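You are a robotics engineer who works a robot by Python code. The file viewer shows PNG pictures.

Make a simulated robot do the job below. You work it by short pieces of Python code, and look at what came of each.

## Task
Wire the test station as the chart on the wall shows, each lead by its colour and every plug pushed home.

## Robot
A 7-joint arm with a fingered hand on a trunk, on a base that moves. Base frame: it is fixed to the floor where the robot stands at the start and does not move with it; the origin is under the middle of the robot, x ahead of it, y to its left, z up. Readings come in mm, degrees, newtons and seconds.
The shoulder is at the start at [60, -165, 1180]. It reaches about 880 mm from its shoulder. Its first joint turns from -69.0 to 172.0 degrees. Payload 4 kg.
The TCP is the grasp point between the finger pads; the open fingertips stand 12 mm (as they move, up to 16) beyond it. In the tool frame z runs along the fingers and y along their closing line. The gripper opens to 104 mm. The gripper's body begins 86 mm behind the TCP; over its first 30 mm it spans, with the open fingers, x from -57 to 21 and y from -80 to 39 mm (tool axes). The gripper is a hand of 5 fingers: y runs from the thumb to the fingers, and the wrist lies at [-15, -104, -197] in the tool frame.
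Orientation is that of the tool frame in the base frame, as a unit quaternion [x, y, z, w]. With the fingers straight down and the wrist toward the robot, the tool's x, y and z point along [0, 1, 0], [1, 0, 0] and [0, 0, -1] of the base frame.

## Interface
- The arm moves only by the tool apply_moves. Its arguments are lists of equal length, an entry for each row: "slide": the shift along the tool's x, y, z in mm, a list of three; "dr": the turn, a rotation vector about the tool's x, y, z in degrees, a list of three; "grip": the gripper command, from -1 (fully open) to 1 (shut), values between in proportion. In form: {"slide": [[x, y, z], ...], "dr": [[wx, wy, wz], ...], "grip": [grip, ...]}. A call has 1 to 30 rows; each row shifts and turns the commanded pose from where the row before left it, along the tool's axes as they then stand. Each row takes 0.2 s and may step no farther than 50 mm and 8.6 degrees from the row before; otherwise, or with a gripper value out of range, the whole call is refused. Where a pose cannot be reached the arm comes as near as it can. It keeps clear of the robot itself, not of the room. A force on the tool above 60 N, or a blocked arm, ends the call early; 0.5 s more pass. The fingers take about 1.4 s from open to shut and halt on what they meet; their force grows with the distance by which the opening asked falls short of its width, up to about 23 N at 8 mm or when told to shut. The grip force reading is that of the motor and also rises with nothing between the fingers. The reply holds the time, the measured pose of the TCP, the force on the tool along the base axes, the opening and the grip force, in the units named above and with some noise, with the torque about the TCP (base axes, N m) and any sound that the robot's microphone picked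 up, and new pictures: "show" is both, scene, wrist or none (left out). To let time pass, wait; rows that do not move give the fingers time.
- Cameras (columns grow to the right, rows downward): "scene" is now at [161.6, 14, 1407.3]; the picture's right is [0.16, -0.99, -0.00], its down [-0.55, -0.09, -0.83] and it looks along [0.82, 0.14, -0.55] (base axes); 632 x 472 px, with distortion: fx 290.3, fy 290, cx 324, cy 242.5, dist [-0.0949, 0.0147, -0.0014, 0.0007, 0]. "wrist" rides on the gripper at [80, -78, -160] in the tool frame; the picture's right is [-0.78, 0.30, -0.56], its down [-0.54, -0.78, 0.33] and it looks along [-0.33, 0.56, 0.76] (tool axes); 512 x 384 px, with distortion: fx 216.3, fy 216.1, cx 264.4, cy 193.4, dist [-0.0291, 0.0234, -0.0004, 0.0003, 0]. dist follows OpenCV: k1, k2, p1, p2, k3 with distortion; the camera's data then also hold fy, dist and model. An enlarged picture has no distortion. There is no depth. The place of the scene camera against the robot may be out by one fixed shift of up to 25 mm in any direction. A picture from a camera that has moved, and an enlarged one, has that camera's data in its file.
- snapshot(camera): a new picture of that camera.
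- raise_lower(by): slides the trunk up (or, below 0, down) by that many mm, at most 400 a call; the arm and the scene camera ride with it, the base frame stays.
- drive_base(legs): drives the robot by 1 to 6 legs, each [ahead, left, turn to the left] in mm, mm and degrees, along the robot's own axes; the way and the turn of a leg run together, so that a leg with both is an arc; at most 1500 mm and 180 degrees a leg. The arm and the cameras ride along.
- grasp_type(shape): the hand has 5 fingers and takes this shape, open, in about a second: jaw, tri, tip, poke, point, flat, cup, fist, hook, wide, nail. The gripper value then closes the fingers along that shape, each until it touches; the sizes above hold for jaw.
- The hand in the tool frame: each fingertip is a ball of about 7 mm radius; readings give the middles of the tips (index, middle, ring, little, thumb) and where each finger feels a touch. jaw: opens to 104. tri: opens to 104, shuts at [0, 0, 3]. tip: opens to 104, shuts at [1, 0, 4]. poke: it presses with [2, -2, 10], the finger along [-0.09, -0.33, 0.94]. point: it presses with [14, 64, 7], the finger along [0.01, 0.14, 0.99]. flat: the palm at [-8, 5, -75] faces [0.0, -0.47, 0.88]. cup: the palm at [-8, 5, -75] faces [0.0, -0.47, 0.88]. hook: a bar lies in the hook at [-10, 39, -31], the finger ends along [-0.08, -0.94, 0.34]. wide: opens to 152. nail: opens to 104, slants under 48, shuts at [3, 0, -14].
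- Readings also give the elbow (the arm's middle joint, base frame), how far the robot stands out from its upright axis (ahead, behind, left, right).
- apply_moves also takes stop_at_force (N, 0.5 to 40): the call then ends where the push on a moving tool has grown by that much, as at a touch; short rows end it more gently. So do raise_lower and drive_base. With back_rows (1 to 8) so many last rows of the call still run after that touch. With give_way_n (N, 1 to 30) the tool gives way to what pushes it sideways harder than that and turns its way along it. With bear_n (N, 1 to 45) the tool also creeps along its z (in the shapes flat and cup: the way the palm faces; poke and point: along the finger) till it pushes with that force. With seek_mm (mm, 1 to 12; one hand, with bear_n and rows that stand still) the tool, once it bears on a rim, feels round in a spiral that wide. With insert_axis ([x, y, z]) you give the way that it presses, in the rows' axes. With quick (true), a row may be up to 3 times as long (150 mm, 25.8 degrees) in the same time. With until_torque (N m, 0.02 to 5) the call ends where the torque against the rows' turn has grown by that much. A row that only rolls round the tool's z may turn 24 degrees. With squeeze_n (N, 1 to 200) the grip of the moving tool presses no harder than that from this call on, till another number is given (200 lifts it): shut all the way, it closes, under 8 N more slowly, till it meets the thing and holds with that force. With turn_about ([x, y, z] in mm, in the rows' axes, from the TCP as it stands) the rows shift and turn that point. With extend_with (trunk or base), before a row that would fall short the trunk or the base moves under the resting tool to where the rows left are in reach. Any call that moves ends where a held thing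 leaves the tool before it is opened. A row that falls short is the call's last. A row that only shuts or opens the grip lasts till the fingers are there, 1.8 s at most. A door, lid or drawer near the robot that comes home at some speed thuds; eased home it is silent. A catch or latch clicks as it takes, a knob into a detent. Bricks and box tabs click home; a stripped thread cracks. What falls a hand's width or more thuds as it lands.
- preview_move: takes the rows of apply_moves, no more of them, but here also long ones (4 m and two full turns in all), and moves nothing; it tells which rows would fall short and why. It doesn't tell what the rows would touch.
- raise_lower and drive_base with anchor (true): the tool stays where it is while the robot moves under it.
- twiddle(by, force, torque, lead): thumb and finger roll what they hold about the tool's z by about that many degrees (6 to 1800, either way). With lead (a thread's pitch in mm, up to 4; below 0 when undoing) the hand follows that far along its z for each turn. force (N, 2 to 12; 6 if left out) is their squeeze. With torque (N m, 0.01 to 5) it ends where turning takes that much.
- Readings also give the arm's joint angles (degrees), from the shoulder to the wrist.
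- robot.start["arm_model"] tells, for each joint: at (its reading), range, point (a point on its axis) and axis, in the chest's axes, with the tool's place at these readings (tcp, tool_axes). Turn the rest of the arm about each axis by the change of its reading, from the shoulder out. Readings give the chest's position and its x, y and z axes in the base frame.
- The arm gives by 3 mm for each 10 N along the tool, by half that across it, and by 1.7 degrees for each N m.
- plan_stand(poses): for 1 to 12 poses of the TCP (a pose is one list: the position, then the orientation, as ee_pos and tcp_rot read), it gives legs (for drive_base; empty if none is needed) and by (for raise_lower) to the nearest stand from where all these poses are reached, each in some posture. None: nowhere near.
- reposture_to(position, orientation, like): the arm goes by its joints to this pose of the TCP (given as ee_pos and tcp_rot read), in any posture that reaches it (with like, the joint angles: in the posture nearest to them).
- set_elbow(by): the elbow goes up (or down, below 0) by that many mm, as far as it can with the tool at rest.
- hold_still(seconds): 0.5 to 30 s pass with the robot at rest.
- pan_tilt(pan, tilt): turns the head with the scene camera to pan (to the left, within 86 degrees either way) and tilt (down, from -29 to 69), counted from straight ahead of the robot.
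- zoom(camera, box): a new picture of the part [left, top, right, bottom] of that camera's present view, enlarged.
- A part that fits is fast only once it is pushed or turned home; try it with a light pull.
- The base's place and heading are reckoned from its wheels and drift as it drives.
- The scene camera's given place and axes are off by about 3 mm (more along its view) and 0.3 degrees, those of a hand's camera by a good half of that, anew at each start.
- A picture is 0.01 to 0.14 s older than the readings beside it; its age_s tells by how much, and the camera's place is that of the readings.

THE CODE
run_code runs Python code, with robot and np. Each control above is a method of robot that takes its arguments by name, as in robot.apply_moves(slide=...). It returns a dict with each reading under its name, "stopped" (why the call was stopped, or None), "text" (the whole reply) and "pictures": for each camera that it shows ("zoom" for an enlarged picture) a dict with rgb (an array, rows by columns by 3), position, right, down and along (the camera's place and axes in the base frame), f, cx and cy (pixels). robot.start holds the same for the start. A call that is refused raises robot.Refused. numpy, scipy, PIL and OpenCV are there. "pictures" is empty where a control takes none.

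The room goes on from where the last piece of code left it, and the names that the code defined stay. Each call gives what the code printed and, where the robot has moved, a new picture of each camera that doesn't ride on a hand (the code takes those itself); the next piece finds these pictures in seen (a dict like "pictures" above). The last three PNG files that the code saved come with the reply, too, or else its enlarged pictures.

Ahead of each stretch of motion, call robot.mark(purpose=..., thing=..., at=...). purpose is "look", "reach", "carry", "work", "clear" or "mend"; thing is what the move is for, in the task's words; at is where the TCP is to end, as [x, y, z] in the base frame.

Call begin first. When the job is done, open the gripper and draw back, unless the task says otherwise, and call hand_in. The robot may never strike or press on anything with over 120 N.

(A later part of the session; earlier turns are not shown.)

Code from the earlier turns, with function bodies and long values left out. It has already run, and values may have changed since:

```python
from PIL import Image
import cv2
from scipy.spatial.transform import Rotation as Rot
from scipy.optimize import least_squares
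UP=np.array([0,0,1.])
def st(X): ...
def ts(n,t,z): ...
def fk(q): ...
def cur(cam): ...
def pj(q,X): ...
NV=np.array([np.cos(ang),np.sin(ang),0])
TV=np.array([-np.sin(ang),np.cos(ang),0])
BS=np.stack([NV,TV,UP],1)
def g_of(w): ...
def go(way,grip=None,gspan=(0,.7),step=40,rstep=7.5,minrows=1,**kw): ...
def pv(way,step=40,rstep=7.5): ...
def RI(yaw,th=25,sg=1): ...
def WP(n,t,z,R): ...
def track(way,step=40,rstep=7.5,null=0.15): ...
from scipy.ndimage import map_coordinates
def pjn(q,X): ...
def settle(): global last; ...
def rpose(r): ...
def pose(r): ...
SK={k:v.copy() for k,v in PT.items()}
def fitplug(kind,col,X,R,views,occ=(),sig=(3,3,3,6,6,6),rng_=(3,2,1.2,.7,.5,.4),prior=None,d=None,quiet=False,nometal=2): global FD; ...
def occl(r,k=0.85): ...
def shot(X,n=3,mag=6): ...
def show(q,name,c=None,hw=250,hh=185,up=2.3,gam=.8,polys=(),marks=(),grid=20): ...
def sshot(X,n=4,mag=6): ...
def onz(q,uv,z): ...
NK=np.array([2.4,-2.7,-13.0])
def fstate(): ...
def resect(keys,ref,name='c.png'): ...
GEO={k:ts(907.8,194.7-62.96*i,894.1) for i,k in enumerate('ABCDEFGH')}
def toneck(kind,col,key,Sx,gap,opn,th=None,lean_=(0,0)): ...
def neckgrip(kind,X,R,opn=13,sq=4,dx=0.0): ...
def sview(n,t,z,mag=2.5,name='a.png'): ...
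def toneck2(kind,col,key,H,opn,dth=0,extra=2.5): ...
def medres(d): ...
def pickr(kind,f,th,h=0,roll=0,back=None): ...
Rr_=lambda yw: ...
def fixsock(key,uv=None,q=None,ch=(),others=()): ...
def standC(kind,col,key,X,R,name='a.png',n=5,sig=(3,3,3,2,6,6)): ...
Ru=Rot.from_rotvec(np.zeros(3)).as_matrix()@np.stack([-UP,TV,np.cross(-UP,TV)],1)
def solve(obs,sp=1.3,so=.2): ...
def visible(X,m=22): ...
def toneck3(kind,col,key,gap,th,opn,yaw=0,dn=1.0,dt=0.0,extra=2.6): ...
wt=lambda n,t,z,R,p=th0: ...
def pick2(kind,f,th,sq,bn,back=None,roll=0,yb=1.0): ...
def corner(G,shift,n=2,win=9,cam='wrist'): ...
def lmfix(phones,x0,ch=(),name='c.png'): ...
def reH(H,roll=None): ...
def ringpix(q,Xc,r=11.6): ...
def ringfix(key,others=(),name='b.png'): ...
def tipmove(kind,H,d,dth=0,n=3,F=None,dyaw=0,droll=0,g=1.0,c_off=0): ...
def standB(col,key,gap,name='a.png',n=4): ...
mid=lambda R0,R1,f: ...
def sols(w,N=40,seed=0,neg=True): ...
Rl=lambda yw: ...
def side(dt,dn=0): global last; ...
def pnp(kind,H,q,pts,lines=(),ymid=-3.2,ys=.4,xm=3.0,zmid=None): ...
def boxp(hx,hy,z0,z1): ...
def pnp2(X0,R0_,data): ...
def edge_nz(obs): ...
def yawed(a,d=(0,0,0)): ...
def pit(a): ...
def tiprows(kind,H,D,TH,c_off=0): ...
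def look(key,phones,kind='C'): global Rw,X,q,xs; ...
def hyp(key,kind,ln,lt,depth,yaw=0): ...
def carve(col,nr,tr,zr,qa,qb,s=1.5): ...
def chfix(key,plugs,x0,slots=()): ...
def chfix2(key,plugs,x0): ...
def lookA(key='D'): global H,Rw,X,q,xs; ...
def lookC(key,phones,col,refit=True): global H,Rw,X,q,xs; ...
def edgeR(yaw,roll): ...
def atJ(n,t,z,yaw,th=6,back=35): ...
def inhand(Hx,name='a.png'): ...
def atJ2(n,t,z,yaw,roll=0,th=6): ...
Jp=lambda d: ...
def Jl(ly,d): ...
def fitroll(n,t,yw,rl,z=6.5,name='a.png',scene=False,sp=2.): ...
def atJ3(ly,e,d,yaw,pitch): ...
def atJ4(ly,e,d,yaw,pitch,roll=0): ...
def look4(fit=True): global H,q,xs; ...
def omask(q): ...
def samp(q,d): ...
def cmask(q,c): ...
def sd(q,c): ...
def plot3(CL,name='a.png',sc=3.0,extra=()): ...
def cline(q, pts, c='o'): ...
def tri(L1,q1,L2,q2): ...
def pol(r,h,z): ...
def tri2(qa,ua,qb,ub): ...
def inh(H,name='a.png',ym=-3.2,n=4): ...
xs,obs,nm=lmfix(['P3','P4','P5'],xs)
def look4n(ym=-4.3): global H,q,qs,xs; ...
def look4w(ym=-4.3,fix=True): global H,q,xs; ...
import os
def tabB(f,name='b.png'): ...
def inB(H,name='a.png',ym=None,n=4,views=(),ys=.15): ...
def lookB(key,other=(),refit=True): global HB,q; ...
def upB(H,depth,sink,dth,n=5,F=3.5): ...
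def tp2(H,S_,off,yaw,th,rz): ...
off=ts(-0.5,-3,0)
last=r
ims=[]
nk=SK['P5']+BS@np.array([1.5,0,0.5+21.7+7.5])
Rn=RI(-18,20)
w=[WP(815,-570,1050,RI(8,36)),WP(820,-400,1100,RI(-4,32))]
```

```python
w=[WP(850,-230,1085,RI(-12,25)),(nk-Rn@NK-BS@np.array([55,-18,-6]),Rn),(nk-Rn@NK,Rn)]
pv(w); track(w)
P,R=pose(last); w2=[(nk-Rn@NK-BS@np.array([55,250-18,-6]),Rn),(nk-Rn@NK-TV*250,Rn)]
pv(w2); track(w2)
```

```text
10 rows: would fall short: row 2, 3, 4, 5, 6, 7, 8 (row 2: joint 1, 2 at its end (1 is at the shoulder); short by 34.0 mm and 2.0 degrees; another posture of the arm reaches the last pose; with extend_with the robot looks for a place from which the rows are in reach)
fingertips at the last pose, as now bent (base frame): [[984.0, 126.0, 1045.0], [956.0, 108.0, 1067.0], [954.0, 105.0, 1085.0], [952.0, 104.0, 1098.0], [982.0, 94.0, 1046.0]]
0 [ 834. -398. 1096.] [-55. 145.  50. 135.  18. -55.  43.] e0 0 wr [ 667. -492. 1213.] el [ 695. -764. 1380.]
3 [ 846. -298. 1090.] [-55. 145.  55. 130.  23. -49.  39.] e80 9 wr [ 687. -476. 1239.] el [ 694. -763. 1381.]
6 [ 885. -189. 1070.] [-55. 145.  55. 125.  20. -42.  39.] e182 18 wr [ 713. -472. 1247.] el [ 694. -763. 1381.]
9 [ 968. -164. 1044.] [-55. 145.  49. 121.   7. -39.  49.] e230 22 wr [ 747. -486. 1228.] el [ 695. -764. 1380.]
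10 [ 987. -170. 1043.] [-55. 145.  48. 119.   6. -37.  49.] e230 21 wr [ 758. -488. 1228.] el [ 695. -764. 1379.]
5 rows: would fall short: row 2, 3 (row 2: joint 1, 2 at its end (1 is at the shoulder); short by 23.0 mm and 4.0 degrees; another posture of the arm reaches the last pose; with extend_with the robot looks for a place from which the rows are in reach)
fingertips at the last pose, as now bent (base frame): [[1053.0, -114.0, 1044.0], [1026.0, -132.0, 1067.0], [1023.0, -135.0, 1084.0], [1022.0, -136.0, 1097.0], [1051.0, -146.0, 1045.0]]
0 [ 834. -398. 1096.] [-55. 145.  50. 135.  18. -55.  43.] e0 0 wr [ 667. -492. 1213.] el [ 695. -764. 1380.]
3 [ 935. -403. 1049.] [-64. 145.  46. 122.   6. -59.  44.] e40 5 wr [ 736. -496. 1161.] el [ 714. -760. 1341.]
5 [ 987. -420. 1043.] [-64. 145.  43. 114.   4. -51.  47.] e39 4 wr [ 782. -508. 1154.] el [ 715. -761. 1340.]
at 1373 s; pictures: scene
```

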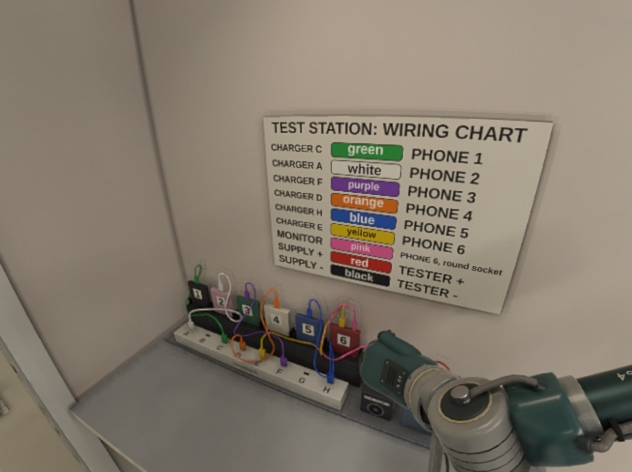

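```python
c=np.array(last['chest position']); Rc=np.array(last['chest axes']).T; P,R=rpose(last)
qq=np.array(last['joint angles'],float)
def res(x,z):
    p,Rr,ps=fk(x)[:3]
    return np.r_[p-Rc.T@(P-c),Rot.from_matrix(Rr@(Rc.T@R).T).as_rotvec()*300,(Rc@ps[3]+c)[2]-z]
for z in range(1380,1000,-30):
    f_=least_squares(res,qq,args=(z,)); qq=f_.x; print(z,qq.round(0),round(f_.cost,1),st(Rc@fk(qq)[2][3]+c).round(0))
```

```text
1380 [-55. 145.  49. 135.  17. -54.  44.] 0.0 [ 694. -765. 1380.]
1350 [-61. 141.  56. 135.  19. -56.  37.] 0.0 [ 701. -781. 1350.]
1320 [-67. 138.  63. 135.  21. -58.  30.] 0.0 [ 706. -793. 1320.]
1290 [-74. 136.  70. 135.  22. -61.  24.] 0.0 [ 710. -801. 1290.]
1260 [-82. 134.  78. 135.  23. -63.  18.] 0.0 [ 711. -807. 1260.]
1230 [-89. 134.  86. 135.  24. -65.  12.] 0.0 [ 711. -810. 1230.]
1200 [-97. 134.  94. 135.  24. -67.   7.] 0.0 [ 710. -811. 1200.]
1170 [-104.  134.  102.  135.   24.  -69.    1.] 0.0 [ 707. -809. 1170.]
1140 [-111.  136.  109.  135.   24.  -72.   -4.] 0.0 [ 702. -804. 1140.]
1110 [-118.  138.  117.  135.   24.  -74.  -10.] 0.0 [ 696. -796. 1110.]
1080 [-125.  141.  124.  135.   23.  -76.  -16.] 0.0 [ 687. -785. 1080.]
1050 [-131.  144.  130.  135.   22.  -79.  -22.] 0.0 [ 677. -770. 1050.]
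1020 [-137.  149.  137.  135.   21.  -82.  -28.] 0.0 [ 664. -750. 1020.]
at 1373 s; pictures: none, as the robot has not moved
```

```python
for yw in (-18,-8,0):
    Rn=RI(yw,20); sh=TV*335
    w2=[WP(830,-480,1075,RI(yw,24)),(nk-Rn@NK-BS@np.array([55,-10,-6])-sh,Rn),(nk-Rn@NK-sh,Rn),(nk-Rn@NK-sh-UP*6,Rn)]
    print(yw); pv(w2,step=20); track(w2)
```

```text
-18
15 rows: every row is in reach
fingertips at the last pose, as now bent (base frame): [[1076.0, -196.0, 1038.0], [1049.0, -214.0, 1060.0], [1047.0, -217.0, 1078.0], [1045.0, -218.0, 1091.0], [1075.0, -228.0, 1039.0]]
0 [ 834. -398. 1096.] [-55. 145.  50. 135.  18. -55.  43.] e0 0 wr [ 667. -492. 1213.] el [ 695. -764. 1380.]
3 [ 857. -485. 1066.] [-59. 142.  39. 139.   5. -73.  50.] e0 0 wr [ 658. -530. 1158.] el [ 700. -779. 1356.]
6 [ 982. -504. 1045.] [-63. 142.  35. 116.  -4. -55.  53.] e0 0 wr [ 779. -548. 1127.] el [ 707. -778. 1339.]
7 [ 987. -505. 1037.] [-63. 143.  34. 114.  -6. -55.  55.] e0 0 wr [ 784. -549. 1119.] el [ 711. -772. 1337.]
-8
14 rows: every row is in reach
fingertips at the last pose, as now bent (base frame): [[1073.0, -196.0, 1038.0], [1049.0, -218.0, 1060.0], [1048.0, -222.0, 1078.0], [1046.0, -223.0, 1091.0], [1077.0, -228.0, 1039.0]]
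0 [ 834. -398. 1096.] [-55. 145.  50. 135.  18. -55.  43.] e0 0 wr [ 667. -492. 1213.] el [ 695. -764. 1380.]
3 [ 858. -483. 1066.] [-56. 136.  34. 139.  -6. -60.  48.] e0 0 wr [ 670. -562. 1157.] el [ 679. -815. 1354.]
6 [ 982. -502. 1045.] [-61. 138.  32. 115. -18. -44.  58.] e0 0 wr [ 789. -581. 1127.] el [ 694. -801. 1340.]
7 [ 987. -503. 1037.] [-62. 139.  31. 114. -19. -44.  60.] e0 0 wr [ 794. -582. 1119.] el [ 698. -797. 1336.]
0
14 rows: every row is in reach
fingertips at the last pose, as now bent (base frame): [[1071.0, -196.0, 1038.0], [1050.0, -222.0, 1061.0], [1049.0, -225.0, 1078.0], [1048.0, -227.0, 1091.0], [1079.0, -227.0, 1039.0]]
0 [ 834. -398. 1096.] [-55. 145.  50. 135.  18. -55.  43.] e0 0 wr [ 667. -492. 1213.] el [ 695. -764. 1380.]
3 [ 859. -481. 1066.] [-54. 130.  31. 137. -14. -48.  47.] e0 0 wr [ 683. -585. 1157.] el [ 661. -843. 1347.]
6 [ 982. -500. 1045.] [-60. 135.  31. 113. -31. -34.  65.] e0 0 wr [ 802. -605. 1127.] el [ 685. -819. 1335.]
7 [ 987. -501. 1037.] [-61. 136.  30. 112. -33. -35.  68.] e0 0 wr [ 807. -606. 1119.] el [ 690. -813. 1334.]
at 1373 s; pictures: scene
```

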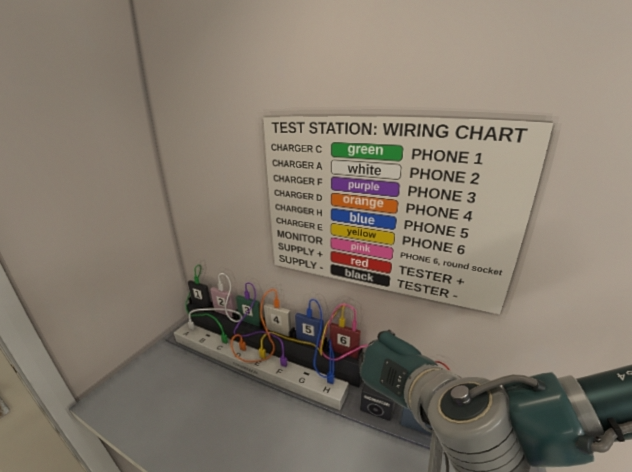

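```python
side(335)
Rn=RI(-8,21); SK['P5']=GEO['P5']+xs
nk=SK['P5']+BS@np.array([1.5,0,0.5+21.7+7.5])
w=[WP(850,-140,1072,RI(-7,25)),(nk-Rn@NK-BS@np.array([48,-7,-1]),Rn)]
pv(w); go(w,step=30); settle()
xs,obs,nm=lmfix(['P4','P5'],xs); xs,obs,nm=lmfix(['P4','P5'],xs); SK['P5']=GEO['P5']+xs
X,Rq=standC('C','blue','P5',SK['P5']+UP*.5,Ru,name='b.png')
q=shot(SK['P5']+UP*4,n=8); show(q,'a.png',c=pj(q,SK['P5']+UP*3),hw=70,hh=55,up=7.5,grid=0)
Image.fromarray(cv2.resize(np.asarray(cur('wrist')['rgb']),None,fx=2.2,fy=2.2,interpolation=cv2.INTER_CUBIC)).save('c.png')
```

```text
t 1375.7 tcp [ 833.5  -60.5 1094.4] F [ 0.4 -0.5  0.4] w 16.4 ff 0.0 q [-56, 145, 50, 136, 18, -55, 43] stopped None
[349.0, -55.7, 28.5]
5 rows: every row is in reach
fingertips at the last pose, as now bent (base frame): [[931.0, 125.0, 1047.0], [907.0, 102.0, 1070.0], [905.0, 98.0, 1088.0], [904.0, 97.0, 1100.0], [934.0, 94.0, 1048.0]]
t 1378.2 tcp [ 939.2 -156.9 1044.4] F [0.1 0.4 0.7] w 16.4 ff 0.0 q [-62, 134, 36, 124, -13, -49, 49] stopped None
   | joints allow a turn about the tool's z of: [30.0, -30.0]
   rows 7 err [-0.6  1.2  0.5] [-0.  -0.1 -0.1]
shift [-3.   1.  -0.7] {"('P4', 0)": 0.44, "('P4', 1)": 0.09, "('P4', 2)": 0.15, "('P4', 3)": 0.38, "('P5', 0)": 0.05, "('P5', 1)": 0.22, "('P5', 2)": 0.23, "('P5', 3)": 0.16}
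shift [-3.   1.  -0.7] {"('P4', 0)": 0.33, "('P4', 1)": 0.15, "('P4', 2)": 0.23, "('P4', 3)": 0.4, "('P5', 0)": 0.07, "('P5', 1)": 0.2, "('P5', 2)": 0.2, "('P5', 3)": 0.16}
fit d [ 0.6 -0.4  0.  -0.5  3.9  1.1] n 101 med 0.26 px
P5 tip [-0.4 -0.3 -6.5] axis n,t [-3.9  1.1] yaw 0.4 | neck-socket [ 1.9 -1.  27.8] neck-NK in tool [-12.6  -0.5  45.7]
at 1379 s; pictures: scene, b.png, a.png, c.png
```

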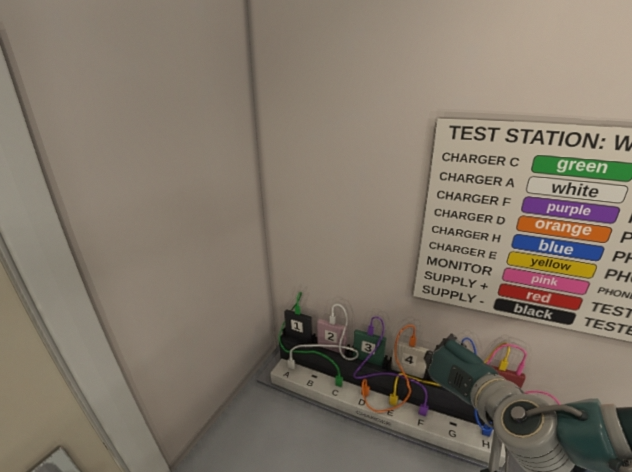

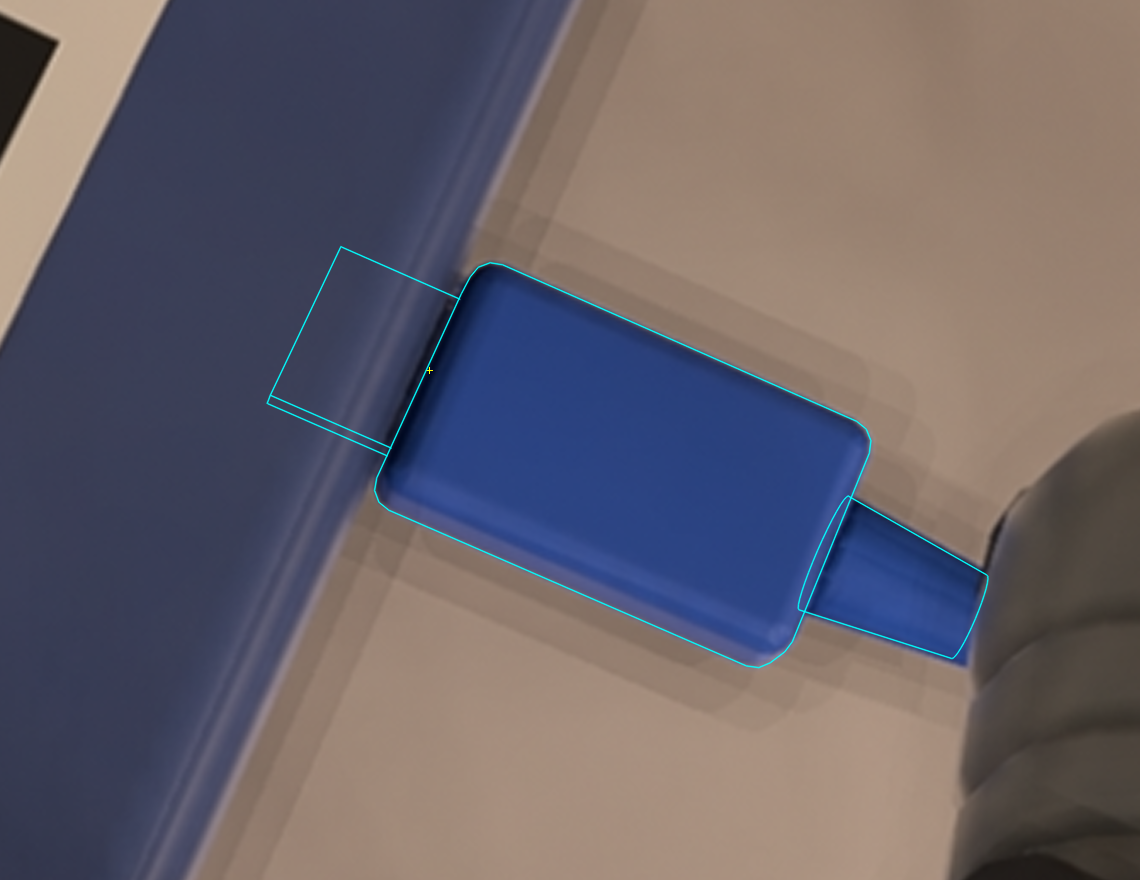

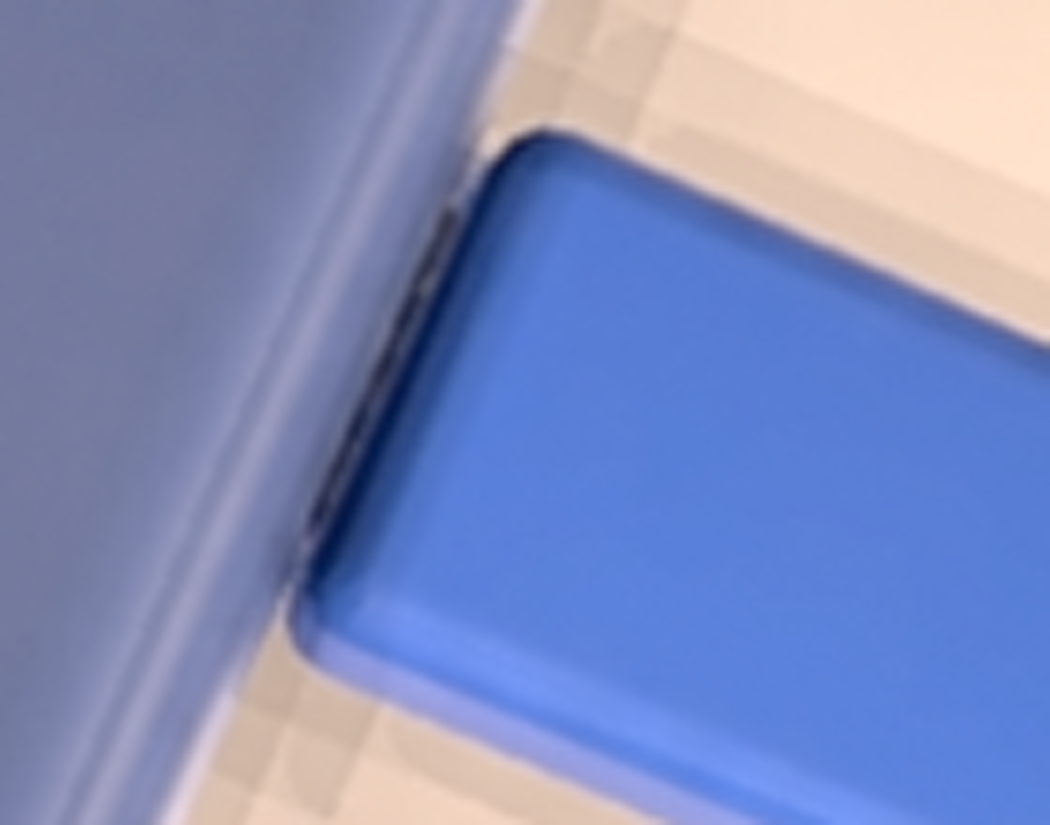

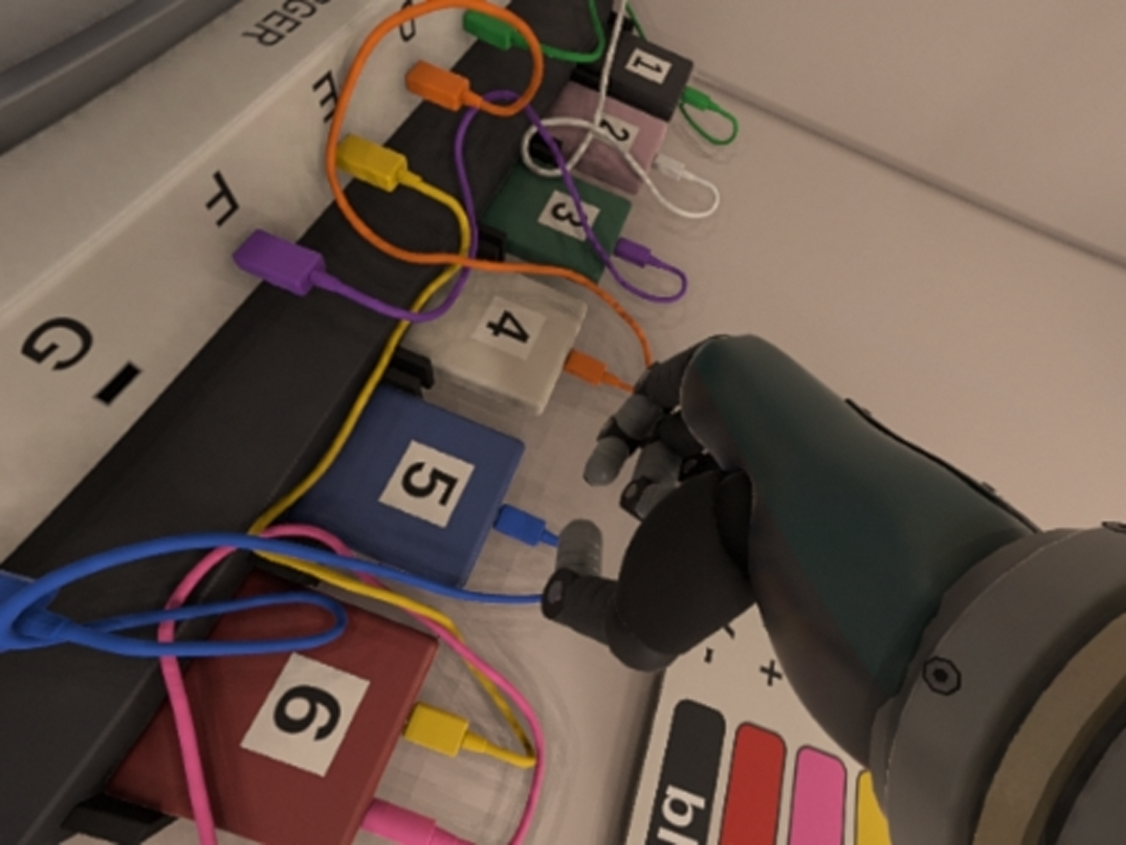

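```python
def mont(keys,name,hw=44,up=4.4):
    ims=[]
    for k in keys:
        X=SK[k]+UP*4+(ts(-2,1,0) if k not in ('P5',) else 0)
        q=shot(X,6,6); u=pj(q,X); im=np.asarray(q['rgb'],np.float32); dist=np.linalg.norm(X-q['position']); h=int(np.clip(hw*260/dist,24,80))
        uu=int(np.clip(u[0],h,im.shape[1]-h)); vv=int(np.clip(u[1],h,im.shape[0]-h))
        c=cv2.resize(im[vv-h:vv+h,uu-h:uu+h],(390,390),interpolation=cv2.INTER_CUBIC); c=(np.clip(c/np.percentile(c,99.5),0,1)**.75*255).astype(np.uint8).copy()
        cv2.putText(c,k,(6,26),0,.9,(255,255,0),2); ims.append(c)
    Image.fromarray(np.vstack([np.hstack(ims[i:i+3]) for i in range(0,len(ims),3)])).save(name)
mont(['P1','P2','P3','P4','P6','P6r'],'a.png'); mont(['C','D','E','F','H','P5'],'b.png',hw=56)
```

```text
at 1379 s; pictures: a.png, b.png
```

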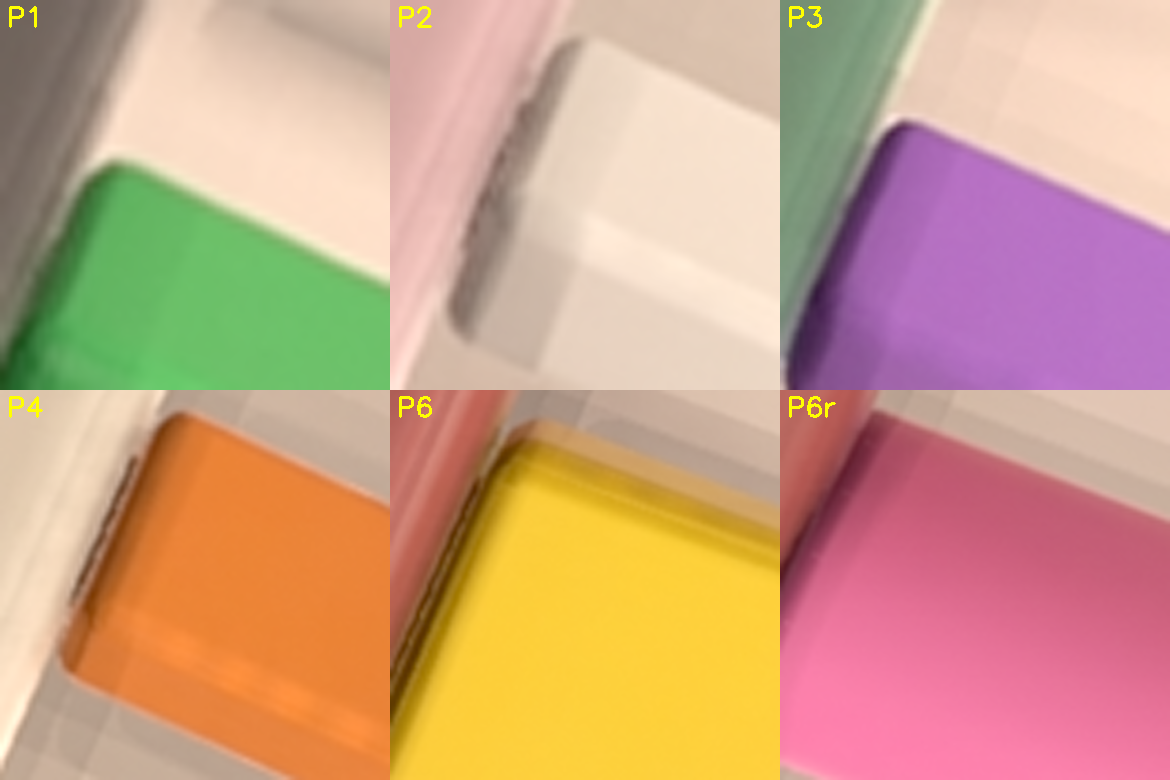

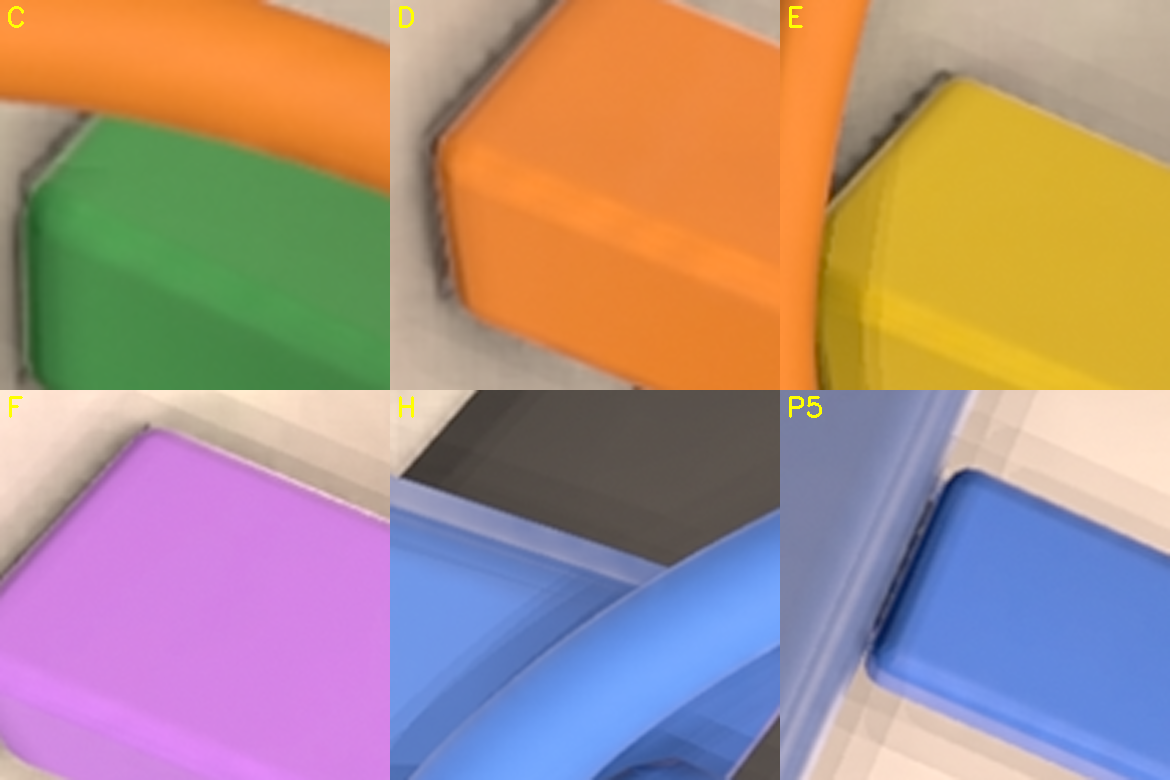

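```python
P,R=pose(last)
w=[(P-ts(45,0,0)+UP*8,R),WP(800,-215,1075,RI(-2,28))]
pv(w)
robot.mark(purpose='clear',thing='wired station',at=w[-1][0].tolist())
go(w,grip=-1.0,gspan=(.25,1),step=22); settle(); fstate(); print(st(last['elbow']))
r=robot.pan_tilt(pan=-24,tilt=42); last=r
Image.fromarray(cv2.resize(np.asarray(cur('scene')['rgb']),None,fx=1.9,fy=1.9,interpolation=cv2.INTER_CUBIC)).save('a.png')
Image.fromarray(cv2.resize(np.asarray(cur('wrist')['rgb']),None,fx=2.2,fy=2.2,interpolation=cv2.INTER_CUBIC)).save('b.png')
```

```text
4 rows: would fall short: row 4 (row 4: joint 4 at its end (1 is at the shoulder); short by 26.0 mm and 2.0 degrees; the last pose is in reach with the trunk moved by 50.0 mm; with extend_with the robot looks for a place from which the rows are in reach)
fingertips at the last pose, as now bent (base frame): [[825.0, 35.0, 1074.0], [807.0, 9.0, 1101.0], [808.0, 6.0, 1119.0], [808.0, 5.0, 1131.0], [832.0, 3.0, 1076.0]]
t 1380.5 tcp [ 830.8 -192.5 1065.6] F [-0.2  0.2  0.3] w 85.4 ff 0.0 q [-44, 118, 23, 144, -9, -44, 40] stopped None
   | out of reach, approached as far as the arm can: row 6 (row 6: joint 4 at its end (1 is at the shoulder); short by 12.0 mm and 1.0 degrees)
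   | joints allow a turn about the tool's z of: [0.0, -40.0]
   rows 7 err [16.8 20.7 -4.7] [ 0.1 -1.3 -0.9]
['mean force: [-0.44, -0.36, -0.11]'] touch [] tips [-0.7, 50.2, 4.0] [0.0, -51.6, 3.2] w 87.6 ff 0.0
[ 608.  -558.5 1334. ]
at 1382 s; pictures: scene, a.png, b.png
```

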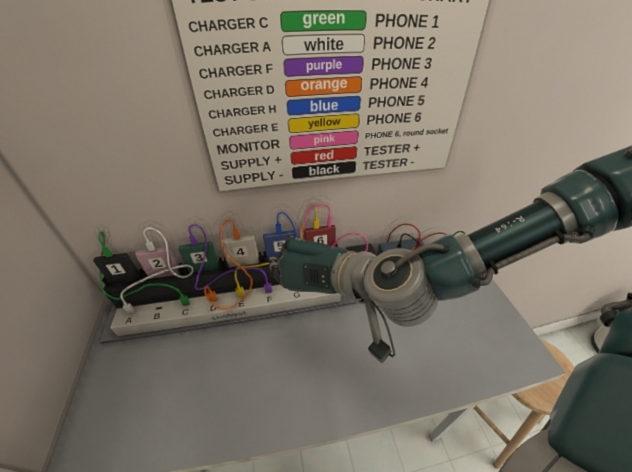

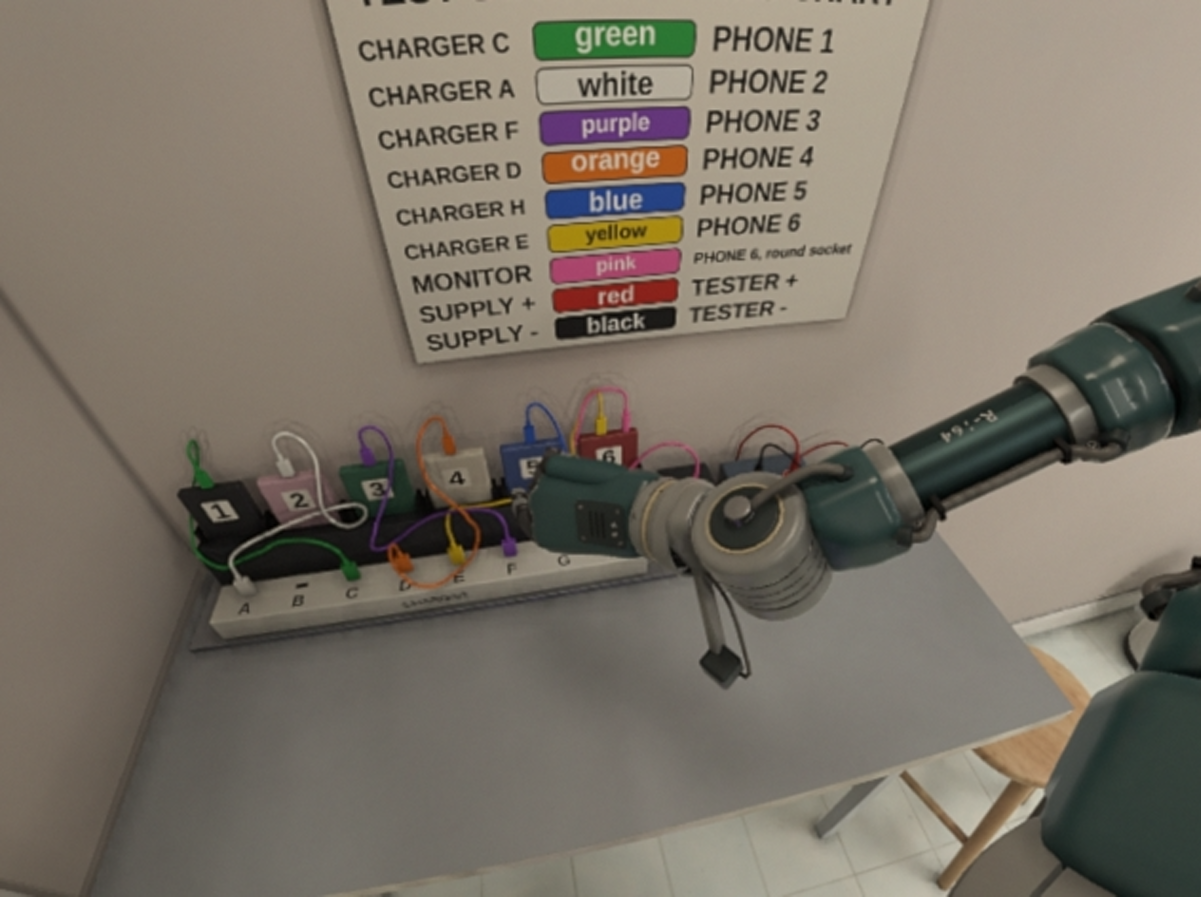

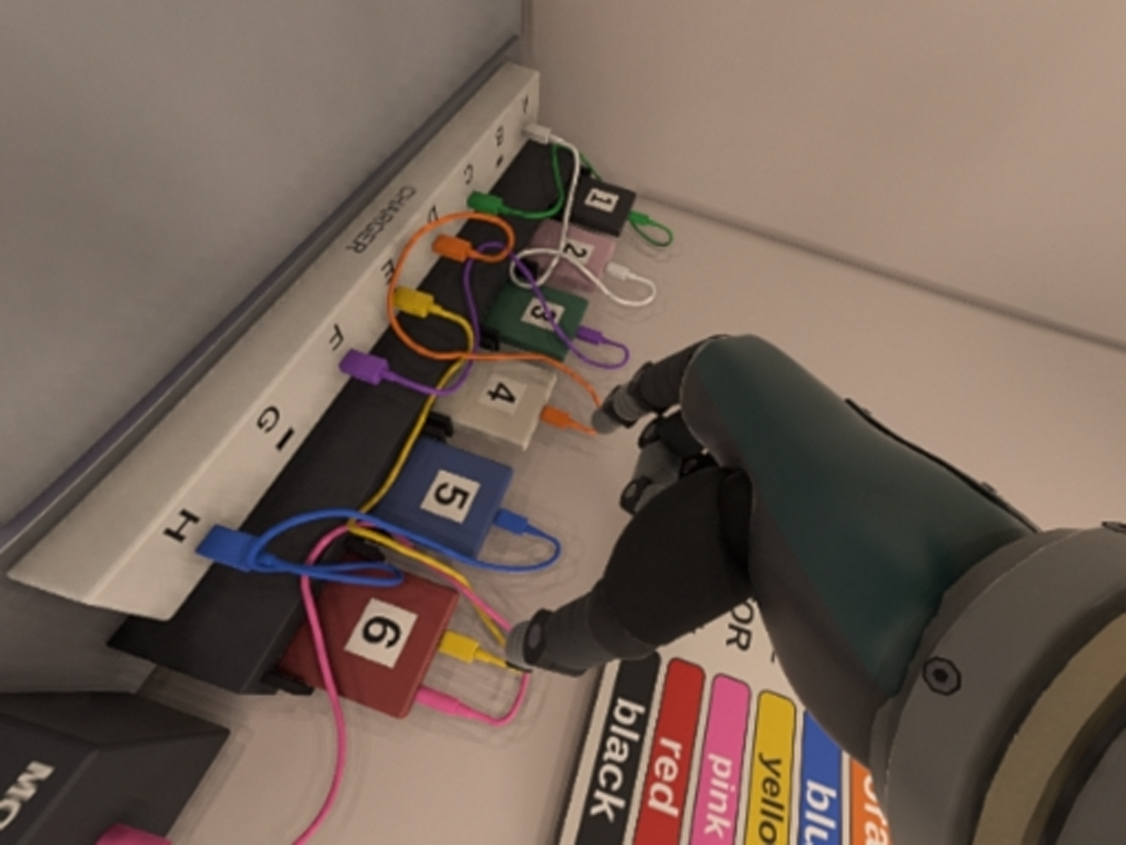

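Request:
hand_in()

```text
Handed in.
```

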